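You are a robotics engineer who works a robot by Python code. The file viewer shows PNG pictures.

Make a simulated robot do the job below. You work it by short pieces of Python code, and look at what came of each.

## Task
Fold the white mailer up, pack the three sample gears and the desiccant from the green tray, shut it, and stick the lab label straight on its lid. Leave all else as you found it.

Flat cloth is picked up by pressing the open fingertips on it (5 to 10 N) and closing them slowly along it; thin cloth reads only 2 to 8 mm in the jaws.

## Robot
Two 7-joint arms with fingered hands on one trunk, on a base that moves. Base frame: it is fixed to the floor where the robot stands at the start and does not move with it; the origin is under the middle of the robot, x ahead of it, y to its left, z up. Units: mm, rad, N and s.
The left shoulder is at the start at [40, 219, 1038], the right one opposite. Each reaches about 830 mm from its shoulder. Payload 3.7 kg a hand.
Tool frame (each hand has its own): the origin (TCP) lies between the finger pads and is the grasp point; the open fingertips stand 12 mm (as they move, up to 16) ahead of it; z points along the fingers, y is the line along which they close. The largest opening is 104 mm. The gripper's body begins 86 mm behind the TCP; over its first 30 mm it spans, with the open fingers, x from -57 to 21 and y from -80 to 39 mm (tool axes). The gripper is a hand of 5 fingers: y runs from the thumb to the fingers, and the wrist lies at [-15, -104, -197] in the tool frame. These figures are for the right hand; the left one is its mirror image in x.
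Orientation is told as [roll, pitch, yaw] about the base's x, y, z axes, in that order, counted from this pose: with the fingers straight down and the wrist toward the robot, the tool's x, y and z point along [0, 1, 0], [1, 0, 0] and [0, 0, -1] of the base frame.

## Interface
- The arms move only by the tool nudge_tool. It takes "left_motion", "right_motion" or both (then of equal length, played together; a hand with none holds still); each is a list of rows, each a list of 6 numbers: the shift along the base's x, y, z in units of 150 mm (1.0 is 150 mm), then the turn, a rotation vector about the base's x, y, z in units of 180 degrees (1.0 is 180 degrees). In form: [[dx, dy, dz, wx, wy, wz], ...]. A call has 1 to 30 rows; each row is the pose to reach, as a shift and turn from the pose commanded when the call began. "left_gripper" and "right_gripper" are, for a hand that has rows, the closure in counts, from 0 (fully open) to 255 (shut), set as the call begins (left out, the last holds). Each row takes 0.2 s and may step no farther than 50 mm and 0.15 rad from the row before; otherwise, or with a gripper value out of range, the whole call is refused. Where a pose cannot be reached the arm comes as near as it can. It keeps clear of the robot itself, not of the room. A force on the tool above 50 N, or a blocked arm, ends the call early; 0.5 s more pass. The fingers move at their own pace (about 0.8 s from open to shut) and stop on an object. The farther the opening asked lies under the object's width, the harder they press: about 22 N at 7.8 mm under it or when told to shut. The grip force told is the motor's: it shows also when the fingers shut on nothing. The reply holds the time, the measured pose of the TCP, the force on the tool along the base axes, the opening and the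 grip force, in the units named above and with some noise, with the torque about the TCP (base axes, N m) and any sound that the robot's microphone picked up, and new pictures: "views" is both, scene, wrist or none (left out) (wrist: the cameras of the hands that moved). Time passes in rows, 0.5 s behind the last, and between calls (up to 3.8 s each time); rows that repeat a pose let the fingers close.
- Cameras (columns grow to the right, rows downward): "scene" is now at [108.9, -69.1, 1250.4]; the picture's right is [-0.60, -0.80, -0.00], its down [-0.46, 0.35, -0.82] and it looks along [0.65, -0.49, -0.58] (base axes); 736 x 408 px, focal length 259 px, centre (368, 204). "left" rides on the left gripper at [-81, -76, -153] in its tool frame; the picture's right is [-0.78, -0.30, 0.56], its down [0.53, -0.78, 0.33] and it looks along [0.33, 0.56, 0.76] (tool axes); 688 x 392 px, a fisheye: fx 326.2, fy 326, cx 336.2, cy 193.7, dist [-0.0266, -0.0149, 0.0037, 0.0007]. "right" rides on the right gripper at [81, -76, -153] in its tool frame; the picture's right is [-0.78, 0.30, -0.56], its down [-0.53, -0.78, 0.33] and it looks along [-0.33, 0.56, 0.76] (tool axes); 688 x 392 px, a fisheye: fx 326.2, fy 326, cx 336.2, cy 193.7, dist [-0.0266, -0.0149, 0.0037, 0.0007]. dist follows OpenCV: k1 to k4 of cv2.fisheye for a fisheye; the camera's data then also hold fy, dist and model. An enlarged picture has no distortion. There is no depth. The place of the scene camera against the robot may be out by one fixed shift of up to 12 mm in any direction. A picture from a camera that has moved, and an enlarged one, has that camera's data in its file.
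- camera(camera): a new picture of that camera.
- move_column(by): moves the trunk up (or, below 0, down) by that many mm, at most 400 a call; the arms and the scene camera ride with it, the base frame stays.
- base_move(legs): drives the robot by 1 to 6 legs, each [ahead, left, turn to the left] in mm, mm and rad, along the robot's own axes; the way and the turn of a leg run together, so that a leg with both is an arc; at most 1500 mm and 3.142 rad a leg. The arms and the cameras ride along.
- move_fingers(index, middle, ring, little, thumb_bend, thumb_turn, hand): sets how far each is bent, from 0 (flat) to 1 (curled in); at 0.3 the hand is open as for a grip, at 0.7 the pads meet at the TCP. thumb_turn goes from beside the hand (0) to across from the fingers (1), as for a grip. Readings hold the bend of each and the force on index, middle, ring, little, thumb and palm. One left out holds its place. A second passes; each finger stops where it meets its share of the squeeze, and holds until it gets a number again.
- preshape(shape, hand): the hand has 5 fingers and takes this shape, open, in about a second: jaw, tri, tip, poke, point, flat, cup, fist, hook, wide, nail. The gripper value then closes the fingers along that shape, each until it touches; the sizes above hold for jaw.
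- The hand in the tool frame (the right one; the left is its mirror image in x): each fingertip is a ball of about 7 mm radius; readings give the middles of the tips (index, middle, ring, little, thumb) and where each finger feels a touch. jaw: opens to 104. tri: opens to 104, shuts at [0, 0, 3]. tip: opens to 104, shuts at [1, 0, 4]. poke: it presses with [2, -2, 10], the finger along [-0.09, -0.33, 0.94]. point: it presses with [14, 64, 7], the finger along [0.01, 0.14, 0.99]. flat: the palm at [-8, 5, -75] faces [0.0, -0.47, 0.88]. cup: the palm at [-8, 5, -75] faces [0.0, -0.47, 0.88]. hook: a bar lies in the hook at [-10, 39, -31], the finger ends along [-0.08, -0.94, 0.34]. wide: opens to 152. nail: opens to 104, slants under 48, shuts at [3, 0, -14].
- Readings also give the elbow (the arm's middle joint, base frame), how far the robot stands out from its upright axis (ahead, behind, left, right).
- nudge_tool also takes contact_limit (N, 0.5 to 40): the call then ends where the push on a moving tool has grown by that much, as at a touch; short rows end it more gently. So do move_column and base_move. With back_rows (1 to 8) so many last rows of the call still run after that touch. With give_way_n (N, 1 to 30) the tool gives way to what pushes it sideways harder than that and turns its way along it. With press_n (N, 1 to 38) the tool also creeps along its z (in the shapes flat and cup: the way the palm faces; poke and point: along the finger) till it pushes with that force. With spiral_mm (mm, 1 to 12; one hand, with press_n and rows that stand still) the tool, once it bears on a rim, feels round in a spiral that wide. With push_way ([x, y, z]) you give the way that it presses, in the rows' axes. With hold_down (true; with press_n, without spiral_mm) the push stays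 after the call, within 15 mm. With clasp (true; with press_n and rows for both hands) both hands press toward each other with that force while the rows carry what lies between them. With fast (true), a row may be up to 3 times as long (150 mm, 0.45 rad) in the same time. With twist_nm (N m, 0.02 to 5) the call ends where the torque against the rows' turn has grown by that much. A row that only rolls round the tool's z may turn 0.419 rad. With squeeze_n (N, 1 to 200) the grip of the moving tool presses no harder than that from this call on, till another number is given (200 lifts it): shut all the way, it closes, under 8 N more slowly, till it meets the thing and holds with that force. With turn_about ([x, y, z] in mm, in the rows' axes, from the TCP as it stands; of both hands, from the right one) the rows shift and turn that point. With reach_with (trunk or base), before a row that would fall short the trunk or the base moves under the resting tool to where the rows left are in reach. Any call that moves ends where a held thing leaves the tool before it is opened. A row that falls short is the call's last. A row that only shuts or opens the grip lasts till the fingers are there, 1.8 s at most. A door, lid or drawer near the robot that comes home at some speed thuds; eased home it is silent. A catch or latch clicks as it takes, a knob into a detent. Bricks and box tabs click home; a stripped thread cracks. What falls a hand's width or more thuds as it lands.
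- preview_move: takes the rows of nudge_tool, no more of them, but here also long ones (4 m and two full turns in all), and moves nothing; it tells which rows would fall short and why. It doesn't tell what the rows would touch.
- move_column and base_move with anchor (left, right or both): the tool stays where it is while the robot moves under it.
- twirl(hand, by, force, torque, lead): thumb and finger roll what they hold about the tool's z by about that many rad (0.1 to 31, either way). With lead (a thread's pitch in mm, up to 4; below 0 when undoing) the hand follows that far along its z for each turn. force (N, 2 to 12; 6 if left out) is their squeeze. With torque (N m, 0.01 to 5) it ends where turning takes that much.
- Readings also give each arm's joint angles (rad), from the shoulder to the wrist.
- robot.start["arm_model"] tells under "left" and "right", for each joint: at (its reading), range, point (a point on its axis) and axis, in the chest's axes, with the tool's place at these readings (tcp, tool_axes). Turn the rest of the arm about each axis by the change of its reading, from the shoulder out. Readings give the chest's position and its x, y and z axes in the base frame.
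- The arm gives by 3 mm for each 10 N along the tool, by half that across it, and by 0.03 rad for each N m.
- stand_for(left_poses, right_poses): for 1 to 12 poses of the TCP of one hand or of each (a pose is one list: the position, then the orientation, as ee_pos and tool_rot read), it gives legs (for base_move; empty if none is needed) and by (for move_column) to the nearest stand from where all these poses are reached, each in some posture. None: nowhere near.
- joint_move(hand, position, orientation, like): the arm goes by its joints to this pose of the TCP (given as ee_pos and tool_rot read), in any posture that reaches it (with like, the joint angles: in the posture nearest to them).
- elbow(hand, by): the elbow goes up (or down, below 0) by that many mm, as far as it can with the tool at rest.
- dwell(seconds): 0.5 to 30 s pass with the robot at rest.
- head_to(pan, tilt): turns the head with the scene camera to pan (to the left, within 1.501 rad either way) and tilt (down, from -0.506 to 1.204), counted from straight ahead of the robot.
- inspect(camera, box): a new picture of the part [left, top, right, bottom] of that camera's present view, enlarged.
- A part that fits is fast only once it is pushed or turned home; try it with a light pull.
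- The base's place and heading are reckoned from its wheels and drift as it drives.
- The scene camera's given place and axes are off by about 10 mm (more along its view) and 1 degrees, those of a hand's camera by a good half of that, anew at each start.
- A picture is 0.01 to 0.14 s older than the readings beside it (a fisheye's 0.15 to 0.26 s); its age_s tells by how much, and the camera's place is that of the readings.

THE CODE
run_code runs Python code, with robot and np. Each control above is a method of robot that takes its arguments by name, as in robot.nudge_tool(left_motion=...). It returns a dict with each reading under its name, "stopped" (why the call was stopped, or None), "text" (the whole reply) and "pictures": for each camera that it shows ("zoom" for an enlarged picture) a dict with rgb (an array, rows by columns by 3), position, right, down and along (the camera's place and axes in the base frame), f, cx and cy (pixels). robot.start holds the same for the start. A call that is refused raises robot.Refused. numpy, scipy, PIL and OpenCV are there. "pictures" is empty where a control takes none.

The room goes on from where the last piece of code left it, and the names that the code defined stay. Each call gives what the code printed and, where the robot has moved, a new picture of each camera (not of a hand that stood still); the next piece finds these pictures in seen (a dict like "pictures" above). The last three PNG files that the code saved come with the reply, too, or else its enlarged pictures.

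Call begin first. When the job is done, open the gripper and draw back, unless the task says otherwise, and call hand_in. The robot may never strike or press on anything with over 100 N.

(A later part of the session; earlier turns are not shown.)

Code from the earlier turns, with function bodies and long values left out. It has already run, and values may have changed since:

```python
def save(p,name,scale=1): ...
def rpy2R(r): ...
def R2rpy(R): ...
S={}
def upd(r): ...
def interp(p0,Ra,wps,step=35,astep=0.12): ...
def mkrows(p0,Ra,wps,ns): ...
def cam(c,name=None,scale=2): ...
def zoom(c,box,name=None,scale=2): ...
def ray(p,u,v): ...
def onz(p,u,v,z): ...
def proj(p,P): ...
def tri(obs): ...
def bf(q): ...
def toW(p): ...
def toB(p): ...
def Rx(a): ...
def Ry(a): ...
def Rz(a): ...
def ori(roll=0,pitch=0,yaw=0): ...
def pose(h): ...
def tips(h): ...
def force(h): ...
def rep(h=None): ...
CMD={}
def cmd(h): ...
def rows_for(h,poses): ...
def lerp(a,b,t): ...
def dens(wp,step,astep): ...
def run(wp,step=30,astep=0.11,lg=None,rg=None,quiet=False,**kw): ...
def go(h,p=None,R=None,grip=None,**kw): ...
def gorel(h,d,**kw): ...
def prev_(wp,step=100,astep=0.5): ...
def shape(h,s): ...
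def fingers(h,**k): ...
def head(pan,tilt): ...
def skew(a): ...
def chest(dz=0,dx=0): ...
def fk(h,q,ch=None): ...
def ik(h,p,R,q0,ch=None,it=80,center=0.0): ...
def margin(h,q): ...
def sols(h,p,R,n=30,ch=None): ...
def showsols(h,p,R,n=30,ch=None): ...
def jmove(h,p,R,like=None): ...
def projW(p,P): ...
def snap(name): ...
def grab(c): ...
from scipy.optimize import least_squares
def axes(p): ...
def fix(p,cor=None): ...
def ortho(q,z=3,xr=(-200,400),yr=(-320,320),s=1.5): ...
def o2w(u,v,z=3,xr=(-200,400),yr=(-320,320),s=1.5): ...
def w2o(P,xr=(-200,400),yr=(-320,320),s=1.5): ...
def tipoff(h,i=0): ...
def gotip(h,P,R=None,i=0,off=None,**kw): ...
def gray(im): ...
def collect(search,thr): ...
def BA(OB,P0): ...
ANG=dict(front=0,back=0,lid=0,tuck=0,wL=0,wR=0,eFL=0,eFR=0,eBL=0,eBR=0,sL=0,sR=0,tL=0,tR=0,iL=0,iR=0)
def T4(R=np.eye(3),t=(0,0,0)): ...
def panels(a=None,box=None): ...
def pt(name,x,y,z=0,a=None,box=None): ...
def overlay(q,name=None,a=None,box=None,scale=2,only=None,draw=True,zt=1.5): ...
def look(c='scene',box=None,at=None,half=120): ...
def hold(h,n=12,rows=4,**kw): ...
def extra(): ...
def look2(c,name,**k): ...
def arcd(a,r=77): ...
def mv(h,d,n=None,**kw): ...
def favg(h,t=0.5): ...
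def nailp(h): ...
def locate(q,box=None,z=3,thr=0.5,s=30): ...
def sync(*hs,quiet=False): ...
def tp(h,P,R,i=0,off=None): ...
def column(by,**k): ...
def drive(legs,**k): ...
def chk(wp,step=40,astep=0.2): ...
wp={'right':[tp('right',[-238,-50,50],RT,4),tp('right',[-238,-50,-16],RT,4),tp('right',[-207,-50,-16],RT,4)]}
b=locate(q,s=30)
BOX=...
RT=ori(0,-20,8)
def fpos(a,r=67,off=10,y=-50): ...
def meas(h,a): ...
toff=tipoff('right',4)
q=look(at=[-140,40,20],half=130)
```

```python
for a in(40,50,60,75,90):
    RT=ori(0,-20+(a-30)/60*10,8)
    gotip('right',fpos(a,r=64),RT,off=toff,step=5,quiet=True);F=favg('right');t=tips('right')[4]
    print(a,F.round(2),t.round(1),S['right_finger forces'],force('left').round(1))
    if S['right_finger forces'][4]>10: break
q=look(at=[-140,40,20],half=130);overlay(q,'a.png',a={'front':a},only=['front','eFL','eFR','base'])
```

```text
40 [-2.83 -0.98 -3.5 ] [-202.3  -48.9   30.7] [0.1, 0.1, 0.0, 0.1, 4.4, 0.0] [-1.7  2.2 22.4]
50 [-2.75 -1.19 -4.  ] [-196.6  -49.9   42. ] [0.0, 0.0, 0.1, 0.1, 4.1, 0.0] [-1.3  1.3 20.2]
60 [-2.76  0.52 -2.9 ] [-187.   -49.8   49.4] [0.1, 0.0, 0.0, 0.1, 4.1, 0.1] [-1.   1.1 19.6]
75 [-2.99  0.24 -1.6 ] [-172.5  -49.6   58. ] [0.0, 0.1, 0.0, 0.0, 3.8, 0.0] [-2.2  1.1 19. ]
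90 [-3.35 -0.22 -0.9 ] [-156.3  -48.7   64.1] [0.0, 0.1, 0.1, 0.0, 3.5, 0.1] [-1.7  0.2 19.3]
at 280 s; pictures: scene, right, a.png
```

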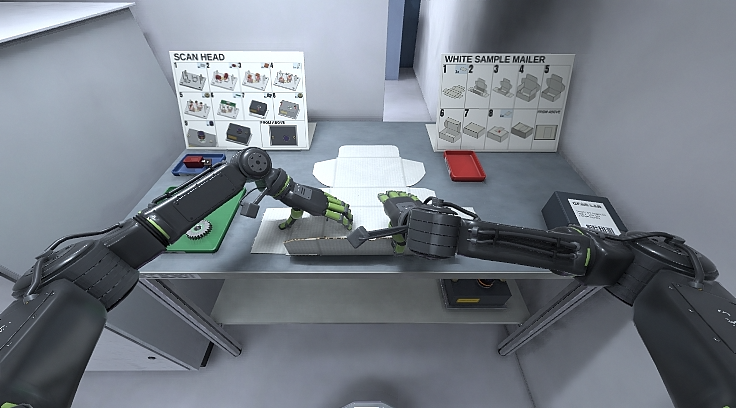

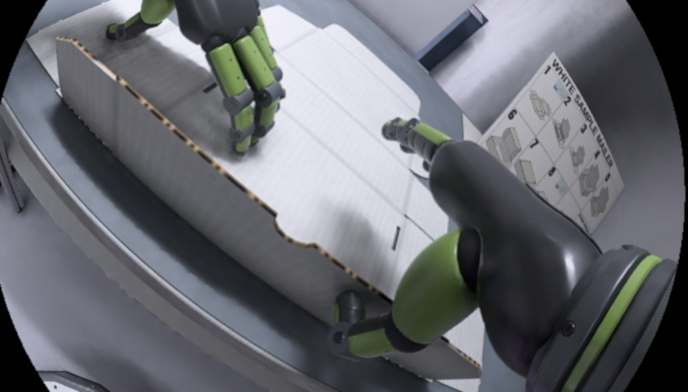

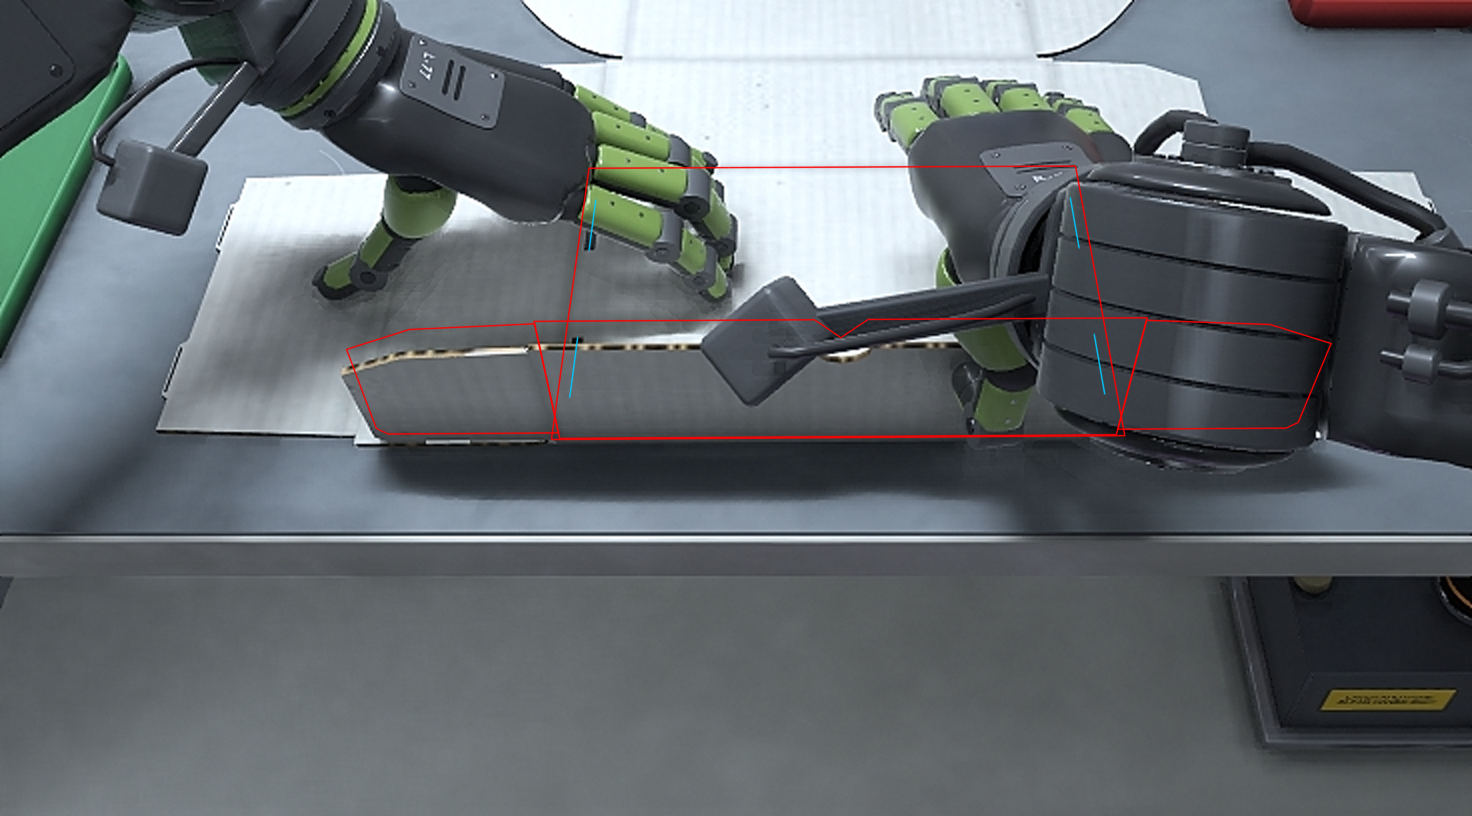

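```python
def fitang(q,obs,keys,scale=2,init=None,fitbox=False):
    """obs: list of (panel,x,y,u,v) with u,v in the scaled picture"""
    def res(x):
        a=dict(zip(keys,x));b=list(x[len(keys):]) if fitbox else None
        return np.concatenate([proj(q,pt(n,px,py,0,a,b))[0]-(np.array([u,v])+0.5)/scale+0.5 for n,px,py,u,v in obs])
    x0=list(init or [ANG[k] for k in keys])+(list(BOX) if fitbox else [])
    s=least_squares(res,x0);print(dict(zip(keys,s.x.round(1))),s.x[len(keys):].round(1),'res',np.abs(s.fun).max().round(1));return s.x
fitang(q,[('front',-77.5,114,530,348),('eFL',-61,73,343,373)],['front'],init=[80])
for a in(75,60,45):
    gotip('right',fpos(a,r=64),RT,off=toff,step=5,quiet=True);F=favg('right');print(a,F.round(2),S['right_finger forces'])
upd(robot.dwell(seconds=3))
q=look(at=[-140,40,20],half=130);overlay(q,'a.png',a={'front':60},only=['front','eFL','eFR','base'])
qr=look('right');overlay(qr,'b.png',a={'front':60},only=['front','eFL','eFR','base'])
```

```text
{'front': np.float64(82.0)} [] res 1.1
75 [-1.8   0.11 -1.1 ] [0.0, 0.1, 0.1, 0.1, 1.7, 0.1]
60 [-0.46  0.36 -0.8 ] [0.1, 0.0, 0.1, 0.1, 0.4, 0.1]
45 [-0.51 -0.95  0.2 ] [0.0, 0.1, 0.0, 0.0, 0.1, 0.1]
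at 288 s; pictures: scene, right, a.png, b.png
```

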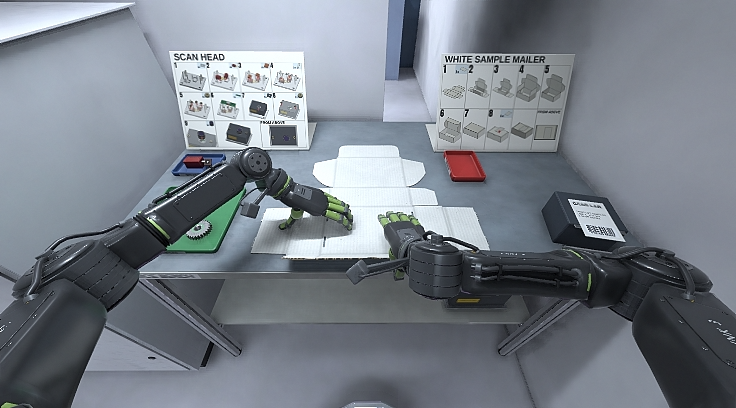

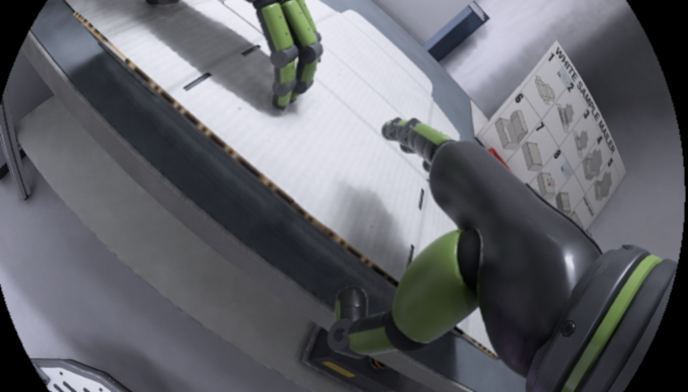

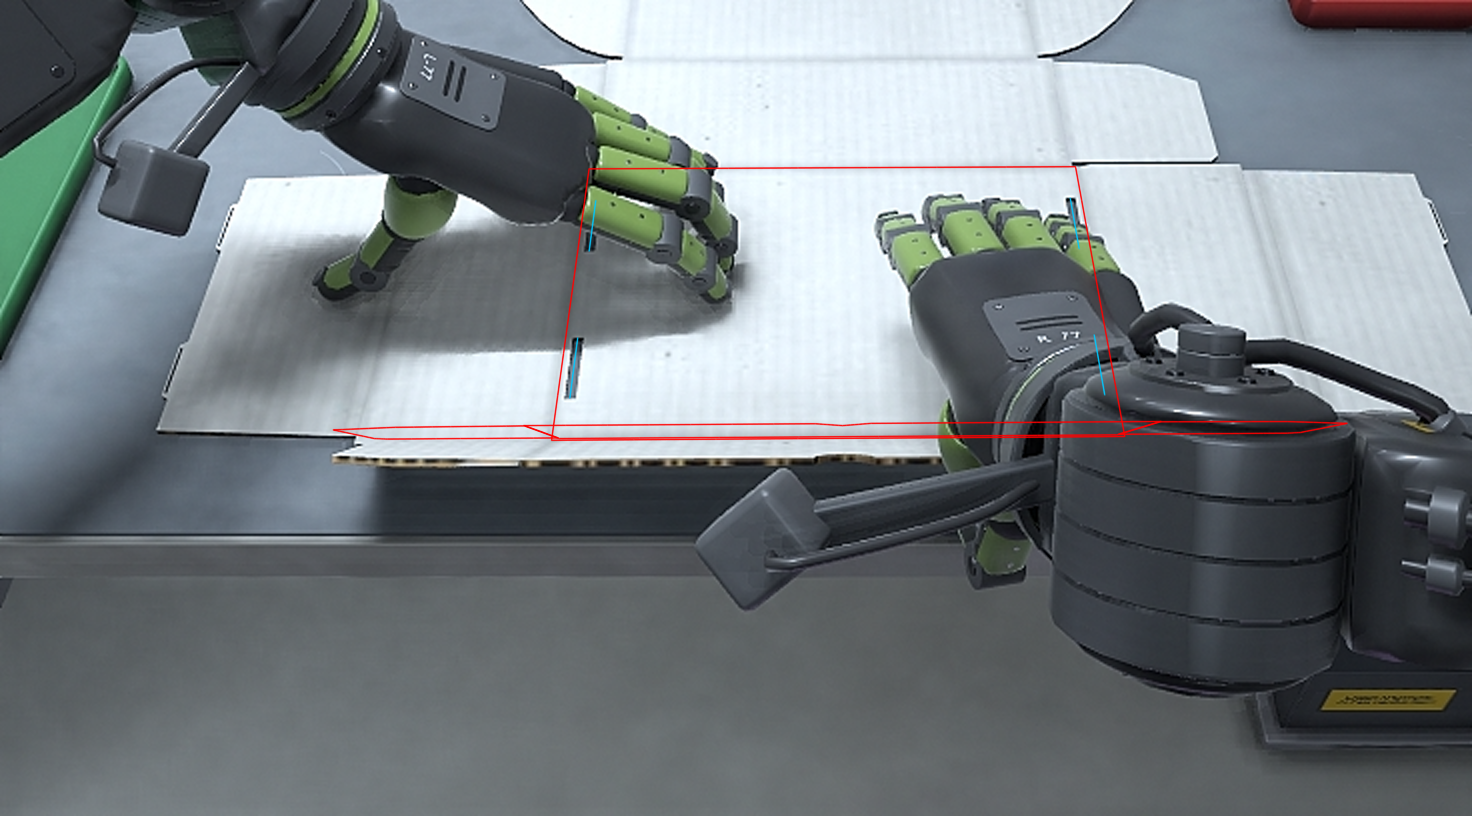

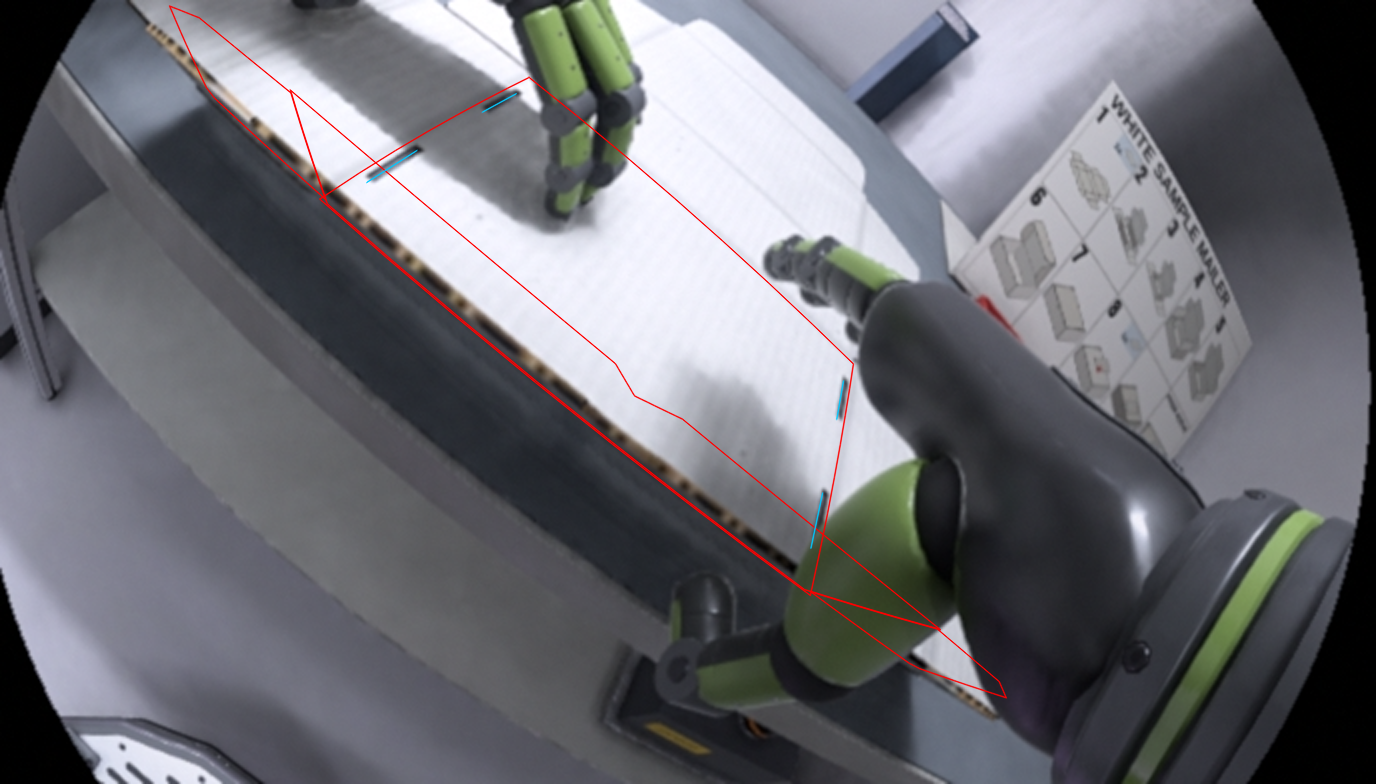

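```python
x=fitang(q,[('front',-77.5,114,522,463),('eFL',-61,73,333,457)],['front'],init=[50]);ANG['front']=x[0]
run({'right':[(cmd('right')[0]+[-20,0,5],None),([-190,-90,130],ori(0,0,45))]})
go('left',[-50,140,40]);go('left',[-40,260,130],ori(0,0,-65))
shape('right','point');shape('left','flat')
drive([[70,0,0]])
upd(robot.dwell(seconds=1));print(S['left_fingertips'],S['right_fingertips'])
for yaw in(-50,-65,-80):
    RL=ori(0,-20,yaw);print(yaw);chk({'left':[tp('left',[130,230,50],RL),tp('left',[162,130,50],RL)]})
chk({'right':[tp('right',[-182,-30,90],ori(0,0,50)),tp('right',[-182,-30,12],ori(0,0,50))]})
q=look(box=[230,130,510,310]);b=locate(q,s=30)
overlay(q,'a.png')
```

```text
{'front': np.float64(51.6)} [] res 0.9
R p [-191.9  -92.6  129.1] rpy [-0.3  0.2 45. ] F [ 0.4 -0.1 -0.9] idx [-135.1  -21.5  147.9] thb [-214.  -113.1  144.7] w 105.8 ff [0.0, 0.0, 0.1, 0.0, 0.0, 0.0] elb [-347. -449.  275.]
  >> left_touch: [-, [8.4, 88.0, -5.2], -, -, [-0.4, -83.3, -11.2]]
!! off left 13.2 0.024
L p [-50.9 141.   26.9] rpy [ -0.2  -0.2 -89.8] F [-0.  -0.2  0.4] idx [-56.2  58.6  41.8] thb [-51.1 223.7  41.8] w 151.6 ff [0.0, 0.0, 0.1, 0.0, 0.0, 0.0] elb [-298.  389.  207.]
L p [-40.5 261.7 129.9] rpy [ -0.2  -0.2 -65.1] F [ 0.1  0.4 -0.8] idx [-11.  184.6 144.8] thb [-75.1 336.8 144.7] w 152.2 ff [0.0, 0.1, 0.0, 0.1, 0.1, 0.0] elb [-341.  459.  257.]
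point [0.25, 0.99, 0.96, 0.95, 0.97, 0.58] [[13.7, 67.4, -2.3], [-8.5, -7.4, -55.0], [-25.2, -10.1, -56.8], [-35.9, -10.2, -59.1], [18.7, 33.8, -28.0]]
flat [0.01, 0.02, 0.02, 0.01, 0.33, 0.11] [[-10.6, 94.6, -22.7], [11.7, 103.5, -17.9], [32.1, 96.9, -22.4], [54.4, 76.4, -36.9], [-52.4, 50.0, -44.8]]
chest [-518.    5.  315.] [85.2, 71.7, 0.095] None
[[-12.2, 95.9, -25.0], [10.2, 106.6, -18.7], [33.4, 97.1, -23.8], [54.0, 75.2, -37.4], [-41.1, 56.6, -46.4]] [[13.9, 62.6, 0.2], [-9.2, -7.9, -57.0], [-25.3, -10.0, -62.7], [-37.4, -10.3, -67.0], [18.0, 30.8, -27.4]]
-50
left min margin,joint,row (np.float64(0.79), 6, 0, 7) err 0.0 elbow|y| 462 q [ 0.77  0.54 -0.52  1.11  1.45 -0.95 -0.9 ]
-65
left min margin,joint,row (np.float64(0.44), 4, 4, 8) err 0.0 elbow|y| 455 q [ 1.04  0.37 -0.44  0.53  1.54 -1.25 -1.43]
-80
left min margin,joint,row (np.float64(0.05), 4, 7, 8) err 0.175 elbow|y| 448 q [ 1.27  0.26 -0.55  0.08  1.61 -1.46 -1.79]
right min margin,joint,row (np.float64(0.03), 4, 3, 5) err 0.093 elbow|y| 467 q [ 0.94  0.96 -1.38  2.46  0.71 -1.09  0.64]
box [-65.9  -1.6  -0.5] [0.95, 0.94, 0.5, 0.91] res 2.8
at 298 s; pictures: scene, right, left, a.png
```

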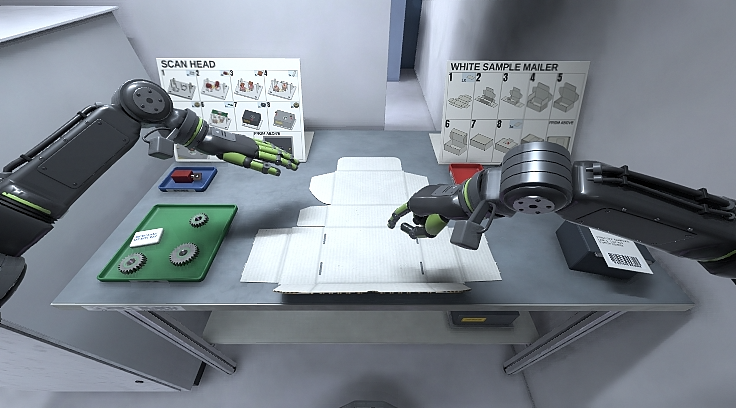

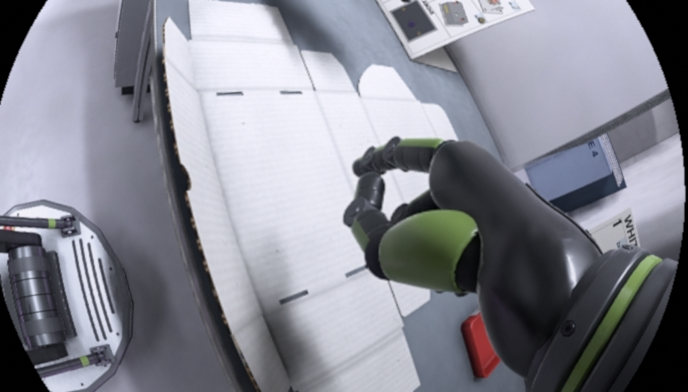

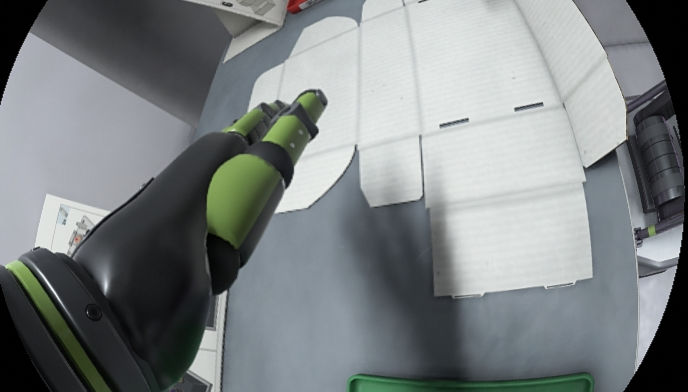

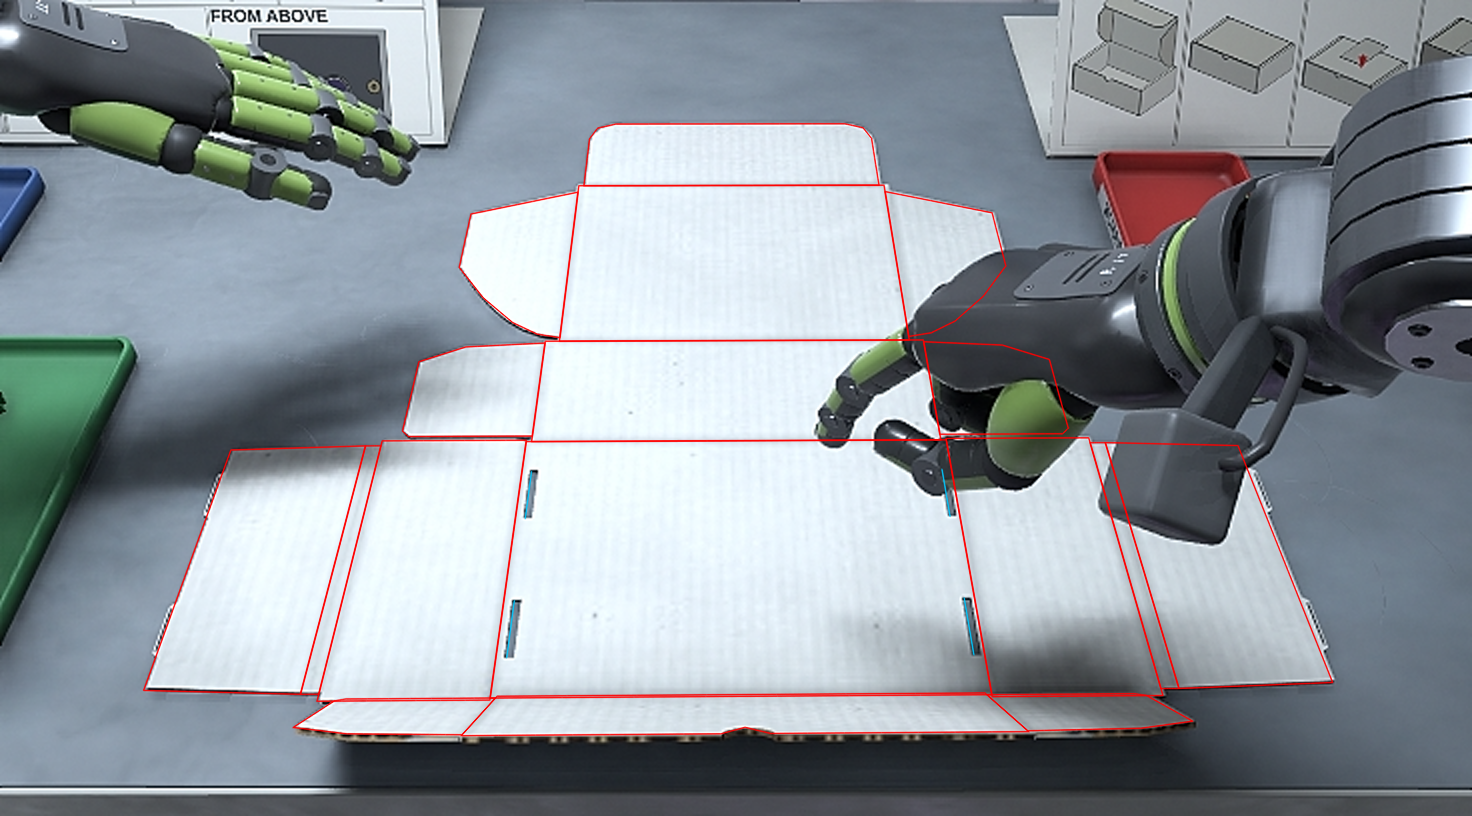

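```python
locate.__defaults__=(None,3,0.7,30)
BOX=locate(q) or BOX
for yaw,pit in((75,0),(90,0),(75,15),(60,20)):
    print(yaw,pit,end=' ');chk({'right':[tp('right',[-182,-20,90],ori(0,pit,yaw)),tp('right',[-182,-20,12],ori(0,pit,yaw))]})
for pit,yaw in((0,0),(0,20),(10,10)):
    print('hold',pit,yaw,end=' ');R=ori(0,pit,yaw);chk({'right':[tp('right',[-75,70,100],R,off=[-12,103,-15]),tp('right',[-75,70,10],R,off=[-12,103,-15])]})
```

```text
box [-64.6  -1.6   0.1] [0.95, 0.94, 0.5, 0.91] res 0.4
75 0 right min margin,joint,row (np.float64(0.22), 4, 2, 5) err 0.0 elbow|y| 463 q [ 0.98  0.93 -1.3   2.23  1.23 -0.97 -0.1 ]
90 0 right min margin,joint,row (np.float64(0.29), 4, 0, 6) err 0.0 elbow|y| 456 q [ 1.    0.86 -1.26  2.07  1.49 -1.04 -0.52]
75 15 right min margin,joint,row (np.float64(0.28), 4, 0, 5) err 0.0 elbow|y| 444 q [ 1.27  0.75 -1.49  2.18  1.28 -1.21  0.1 ]
60 20 right min margin,joint,row (np.float64(0.26), 4, 2, 5) err 0.0 elbow|y| 439 q [ 1.38  0.69 -1.59  2.23  1.22 -1.28  0.51]
hold 0 0 right min margin,joint,row (np.float64(0.21), 4, 1, 8) err 0.0 elbow|y| 419 q [ 1.39 -0.   -1.86  1.99  0.7  -1.69  2.06]
hold 0 20 right min margin,joint,row (np.float64(0.2), 4, 1, 7) err 0.0 elbow|y| 422 q [ 1.25  0.27 -1.75  2.16  0.51 -1.53  1.59]
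hold 10 10 right min margin,joint,row (np.float64(0.25), 4, 0, 8) err 0.0 elbow|y| 421 q [ 1.47  0.13 -1.8   2.03  0.9  -1.49  1.79]
at 298 s; pictures: none, as the robot has not moved
```

```python
RR=ori(0,0,80);io=tipoff('right')
gotip('right',[-178,-15,85],RR);sync('right')
def ped(a,r): a=np.radians(a);return np.array([BOX[0]-76.5-r*np.cos(a)+9*np.sin(a),-15,2+r*np.sin(a)+9*np.cos(a)])
for a,r in((52,70),(44,63),(36,58),(28,56),(20,56)):
    gotip('right',ped(a,r),RR,off=io,step=4,quiet=True);print(a,favg('right').round(1),S['right_finger forces'],tips('right')[0].round(0))
q=look(box=[230,110,510,310]);overlay(q,'a.png',draw=False)
ql=look('left');overlay(ql,'b.png',draw=False)
```

```text
R p [-175.   -78.5   84.4] rpy [ 0.  -0.3 79.9] F [0.2 0.5 0.7] idx [-177.7  -14.5   84.5] thb [-187.4  -45.2  112. ] w 0.0 ff [0.0, 0.0, 0.1, 0.1, 0.0, 0.1] elb [-290. -459.  251.]
52 [0.6 0.1 0.3] [0.0, 0.0, 0.0, 0.1, 0.0, 0.0] [-179.  -17.   63.]
44 [ 1.3 -0.8  0.1] [0.6, 0.1, 0.0, 0.0, 0.0, 0.0] [-182.  -17.   53.]
36 [-0.3  0.3  1.5] [1.1, 0.0, 0.1, 0.0, 0.1, 0.0] [-184.  -16.   43.]
28 [ 1.3 -0.4  0.6] [1.6, 0.0, 0.0, 0.0, 0.0, 0.1] [-188.  -15.   38.]
20 [ 0.8 -0.1  0.9] [1.6, 0.0, 0.1, 0.1, 0.0, 0.0] [-190.  -17.   31.]
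at 309 s; pictures: scene, right, a.png, b.png
```

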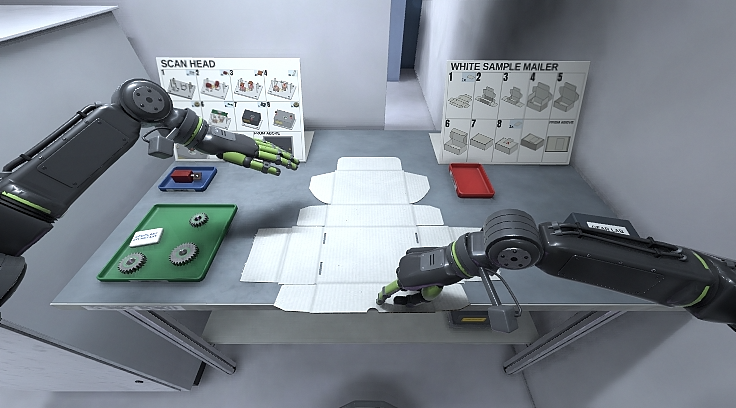

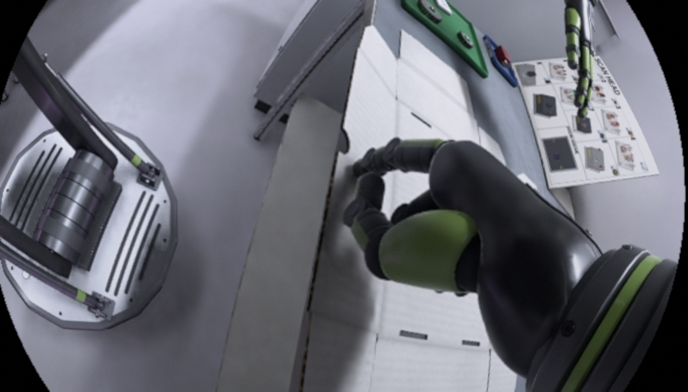

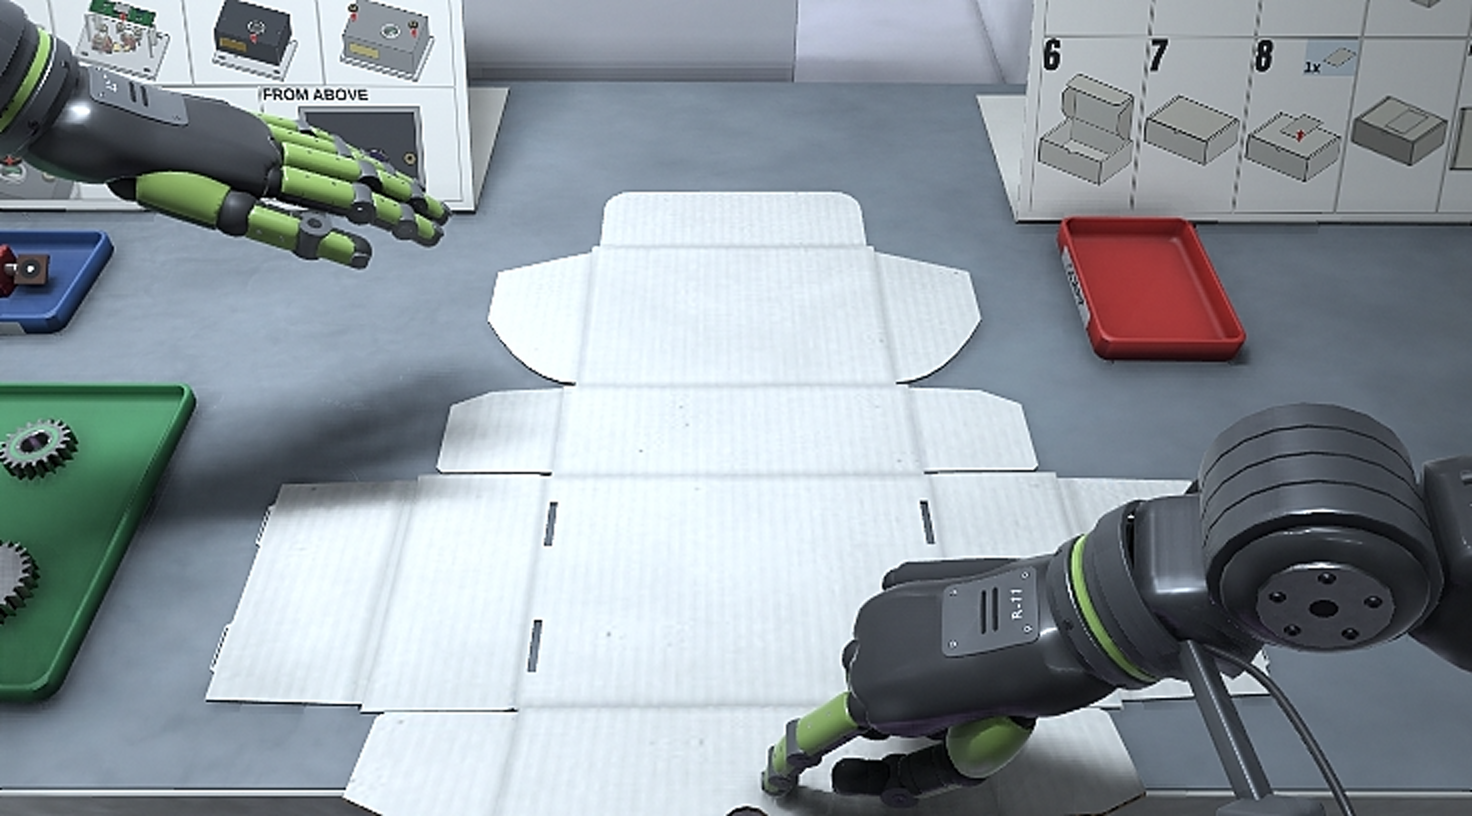

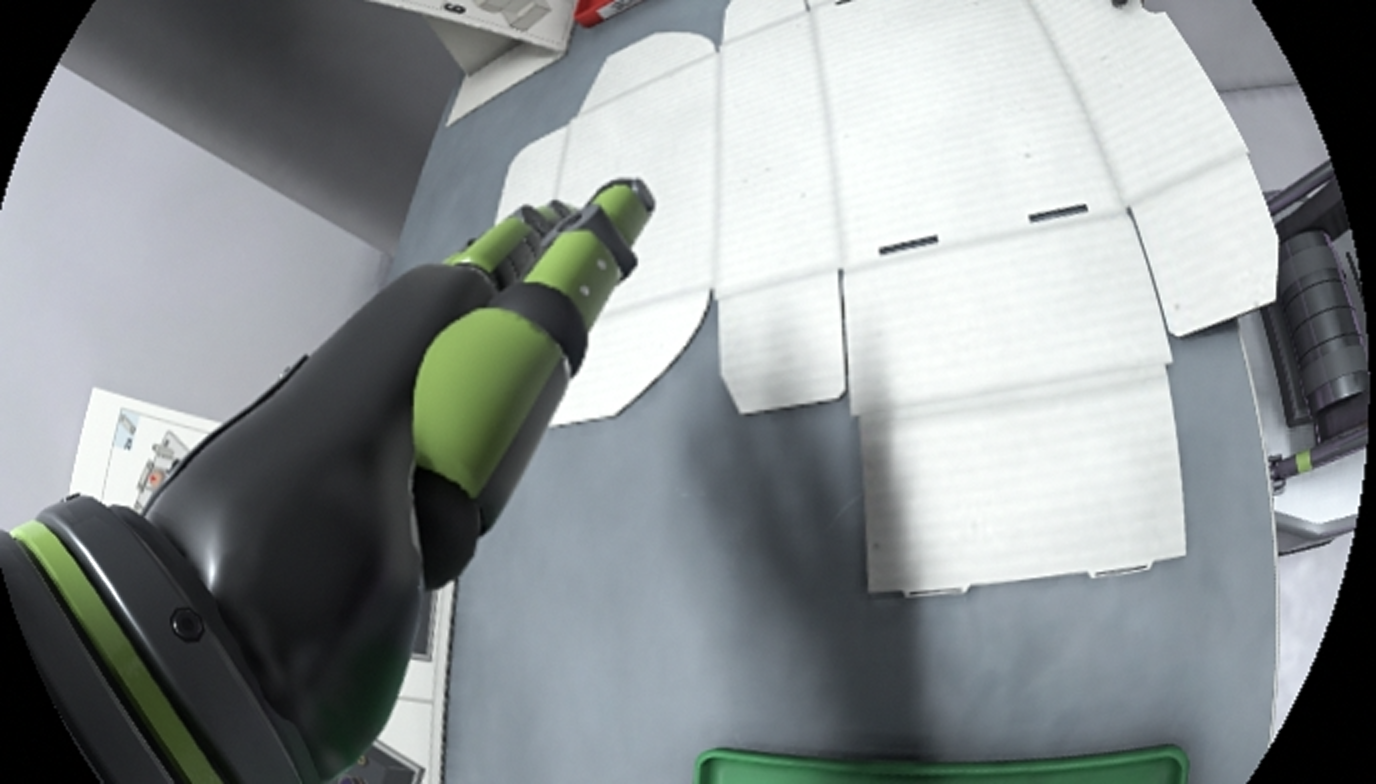

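```python
for a,r in((12,56),(5,56)):
    gotip('right',ped(a,r),RR,off=io,step=4,quiet=True);print(a,favg('right').round(1),S['right_finger forces'],tips('right')[0].round(0))
ql=look('left');overlay(ql,'b.png',draw=True,a={'front':5})
run({'right':[tp('right',ped(a,r),RR,off=io) for a,r in((20,56),(36,58),(52,70),(60,85))]},step=6)
upd(robot.dwell(seconds=1))
q=look(box=[230,170,510,330]);overlay(q,'a.png',a={'front':35})
```

```text
12 [ 1.5 -1.   1.2] [1.0, 0.0, 0.0, 0.1, 0.0, 0.0] [-196.  -13.   22.]
5 [0.  0.3 1.8] [1.7, 0.0, 0.0, 0.0, 0.0, 0.1] [-198.  -14.   17.]
R p [-174.3  -78.9   81.1] rpy [ 0.  -0.2 79.8] F [ 0.1  0.2 -0.1] idx [-176.4  -15.6   81.5] thb [-186.6  -45.5  108.6] w 95.9 ff [0.0, 0.0, 0.0, 0.0, 0.0, 0.1] elb [-285. -457.  252.]
at 315 s; pictures: scene, right, b.png, a.png
```

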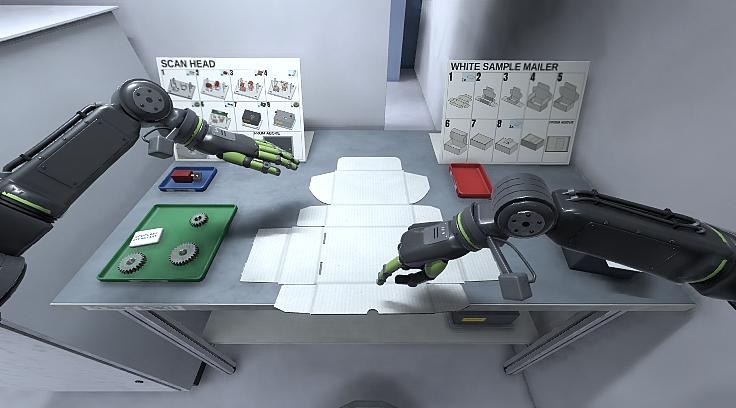

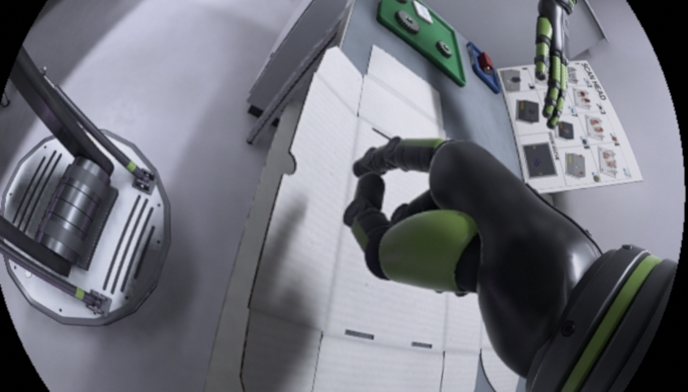

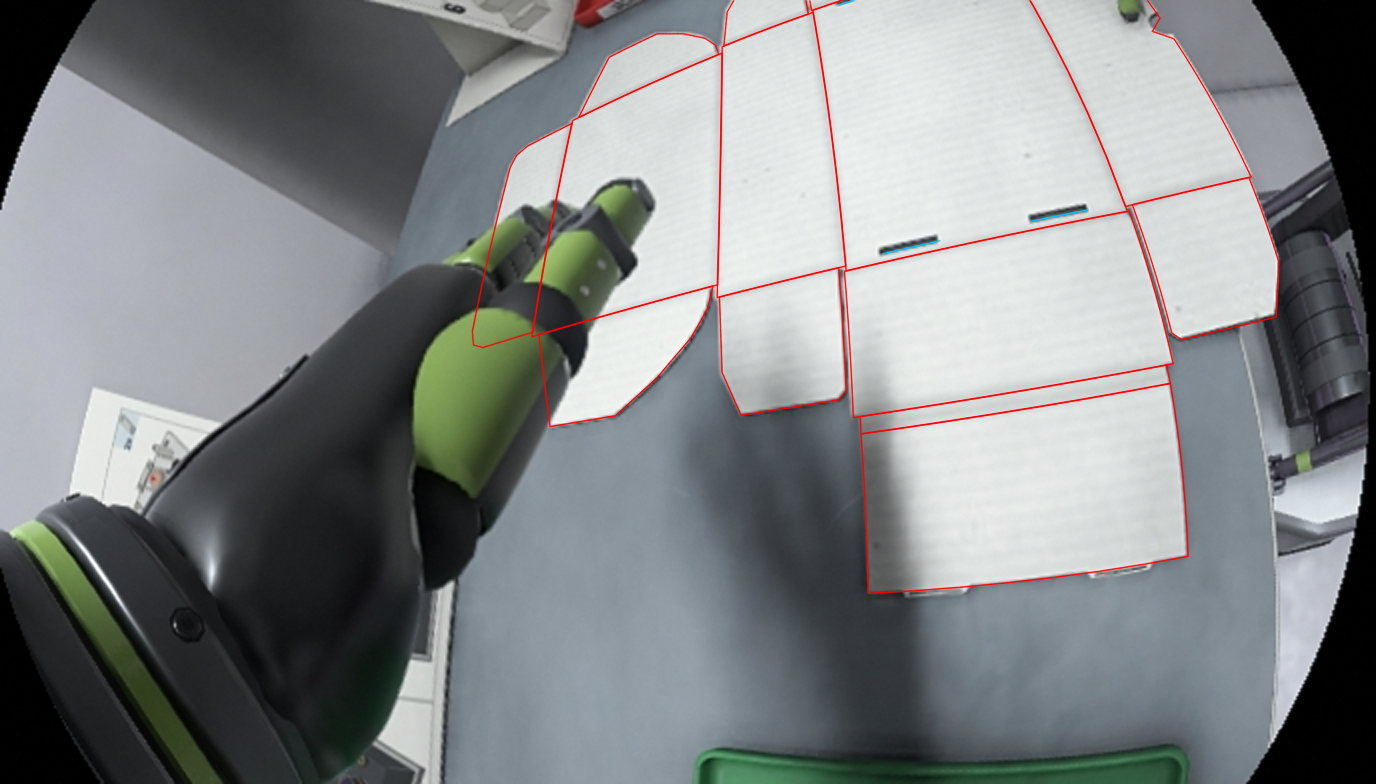

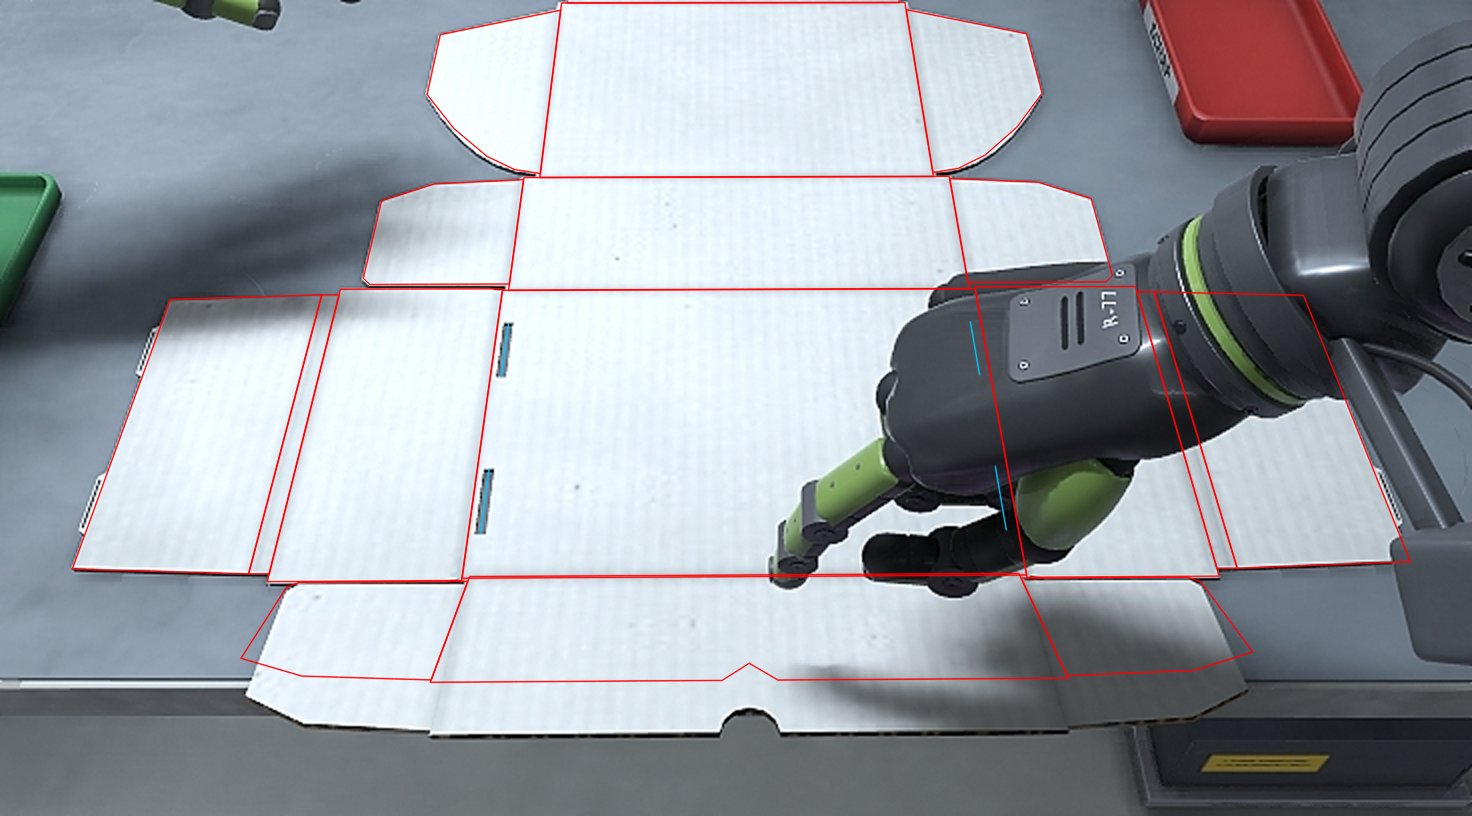

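```python
fitang(q,[('front',-77.5,114,431,735),('eFL',-61,73,246,695)],['front'],init=[15]);ANG['front']=16
run({'right':[([-100,-200,100],ori(0,0,55))],'left':[([-40,260,110],ori(0,0,-55))]},quiet=True)
shape('left','point');upd(robot.dwell(seconds=1))
RL,RR=ori(0,0,-55),ori(0,0,55)
def pull(x_to,yL=225,yR=-225):
    x0=BOX[0]+73+20
    run({'left':[tp('left',[x0,BOX[1]+yL,35],RL)],'right':[tp('right',[x0,BOX[1]+yR,35],RR)]},quiet=True);sync('left','right',quiet=True)
    run({'left':[tp('left',[x0,BOX[1]+yL,9],RL)],'right':[tp('right',[x0,BOX[1]+yR,9],RR)]},step=10,quiet=True)
    run({'left':[(None,None)]*4,'right':[(None,None)]*4},press_n=2.5)
    tl,tr=tips('left')[0],tips('right')[0];pl,pr=cmd('left')[0],cmd('right')[0]
    run({'left':[(pl+[x_to+77-tl[0],0,0],None)],'right':[(pr+[x_to+77-tr[0],0,0],None)]},step=5,press_n=2.5)
chk({'left':[tp('left',[30,225,9],RL),tp('left',[-90,225,9],RL)],'right':[tp('right',[30,-225,9],RR),tp('right',[-90,-225,9],RR)]})
pull(-163)
head(0,0.95)
q=look(box=[210,120,530,330]);b=locate(q,box=[-163,-1,0],s=30)
if b: BOX=b
overlay(q,'a.png')
```

```text
{'front': np.float64(19.8)} [] res 1.5
point [0.26, 0.96, 0.98, 0.95, 0.96, 0.58] [[-14.2, 65.6, -2.1], [9.5, -8.0, -52.1], [24.7, -9.7, -59.5], [38.1, -9.5, -59.6], [-18.6, 32.6, -26.6]]
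left min margin,joint,row (np.float64(0.52), 4, 7, 8) err 0.0 elbow|y| 529 q [ 0.6   1.34 -0.85  1.99  1.58 -0.84 -0.48]
right min margin,joint,row (np.float64(0.55), 4, 0, 8) err 0.0 elbow|y| 517 q [ 0.67  1.3  -0.91  1.95  1.6  -0.86 -0.52]
L p [  3.2 282.6   7. ] rpy [  0.2  -0.3 -55.2] F [-0.   0.7  1.1] idx [ 27.8 222.9   7.8] thb [  5.6 248.3  34.2] w 0.0 ff [1.9, 0.0, 0.1, 0.0, 0.0, 0.0] elb [-320.  480.  218.]
R p [   6.2 -286.     5.7] rpy [ 0.2  0.  54.9] F [-0.8 -1.5  2.6] idx [  31.3 -226.4    5.4] thb [   9.3 -250.5   33.2] w 0.2 ff [2.7, 0.0, 0.1, 0.1, 0.0, 0.0] elb [-318. -475.  239.]
  >> left_touch: [[-14.0, 62.9, 6.2], -, -, -, -]
  >> right_touch: [[14.1, 62.8, 5.1], -, -, -, -]
L p [-109.   282.4    5.8] rpy [  0.1  -0.5 -54.9] F [2.  0.3 3.5] idx [-84.7 223.5   6.8] thb [-106.4  248.2   33.1] w 0.0 ff [3.7, 0.1, 0.0, 0.0, 0.0, 0.0] elb [-404.  526.  260.]
R p [-110.6 -285.9    6.2] rpy [ 0.2 -0.1 54.6] F [ 2.4 -1.4  4.9] idx [ -84.3 -226.     6. ] thb [-107.4 -250.5   33.7] w 0.2 ff [4.2, 0.1, 0.0, 0.1, 0.1, 0.0] elb [-409. -519.  266.]
  >> left_touch: [[-15.6, 60.9, 5.1], -, -, -, -]
  >> right_touch: [[14.4, 63.4, 4.5], -, -, -, -]
box [-165.5   -1.5    0. ] [0.94, 0.92, 0.96, 0.94] res 0.2
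at 331 s; pictures: scene, right, left, a.png
```

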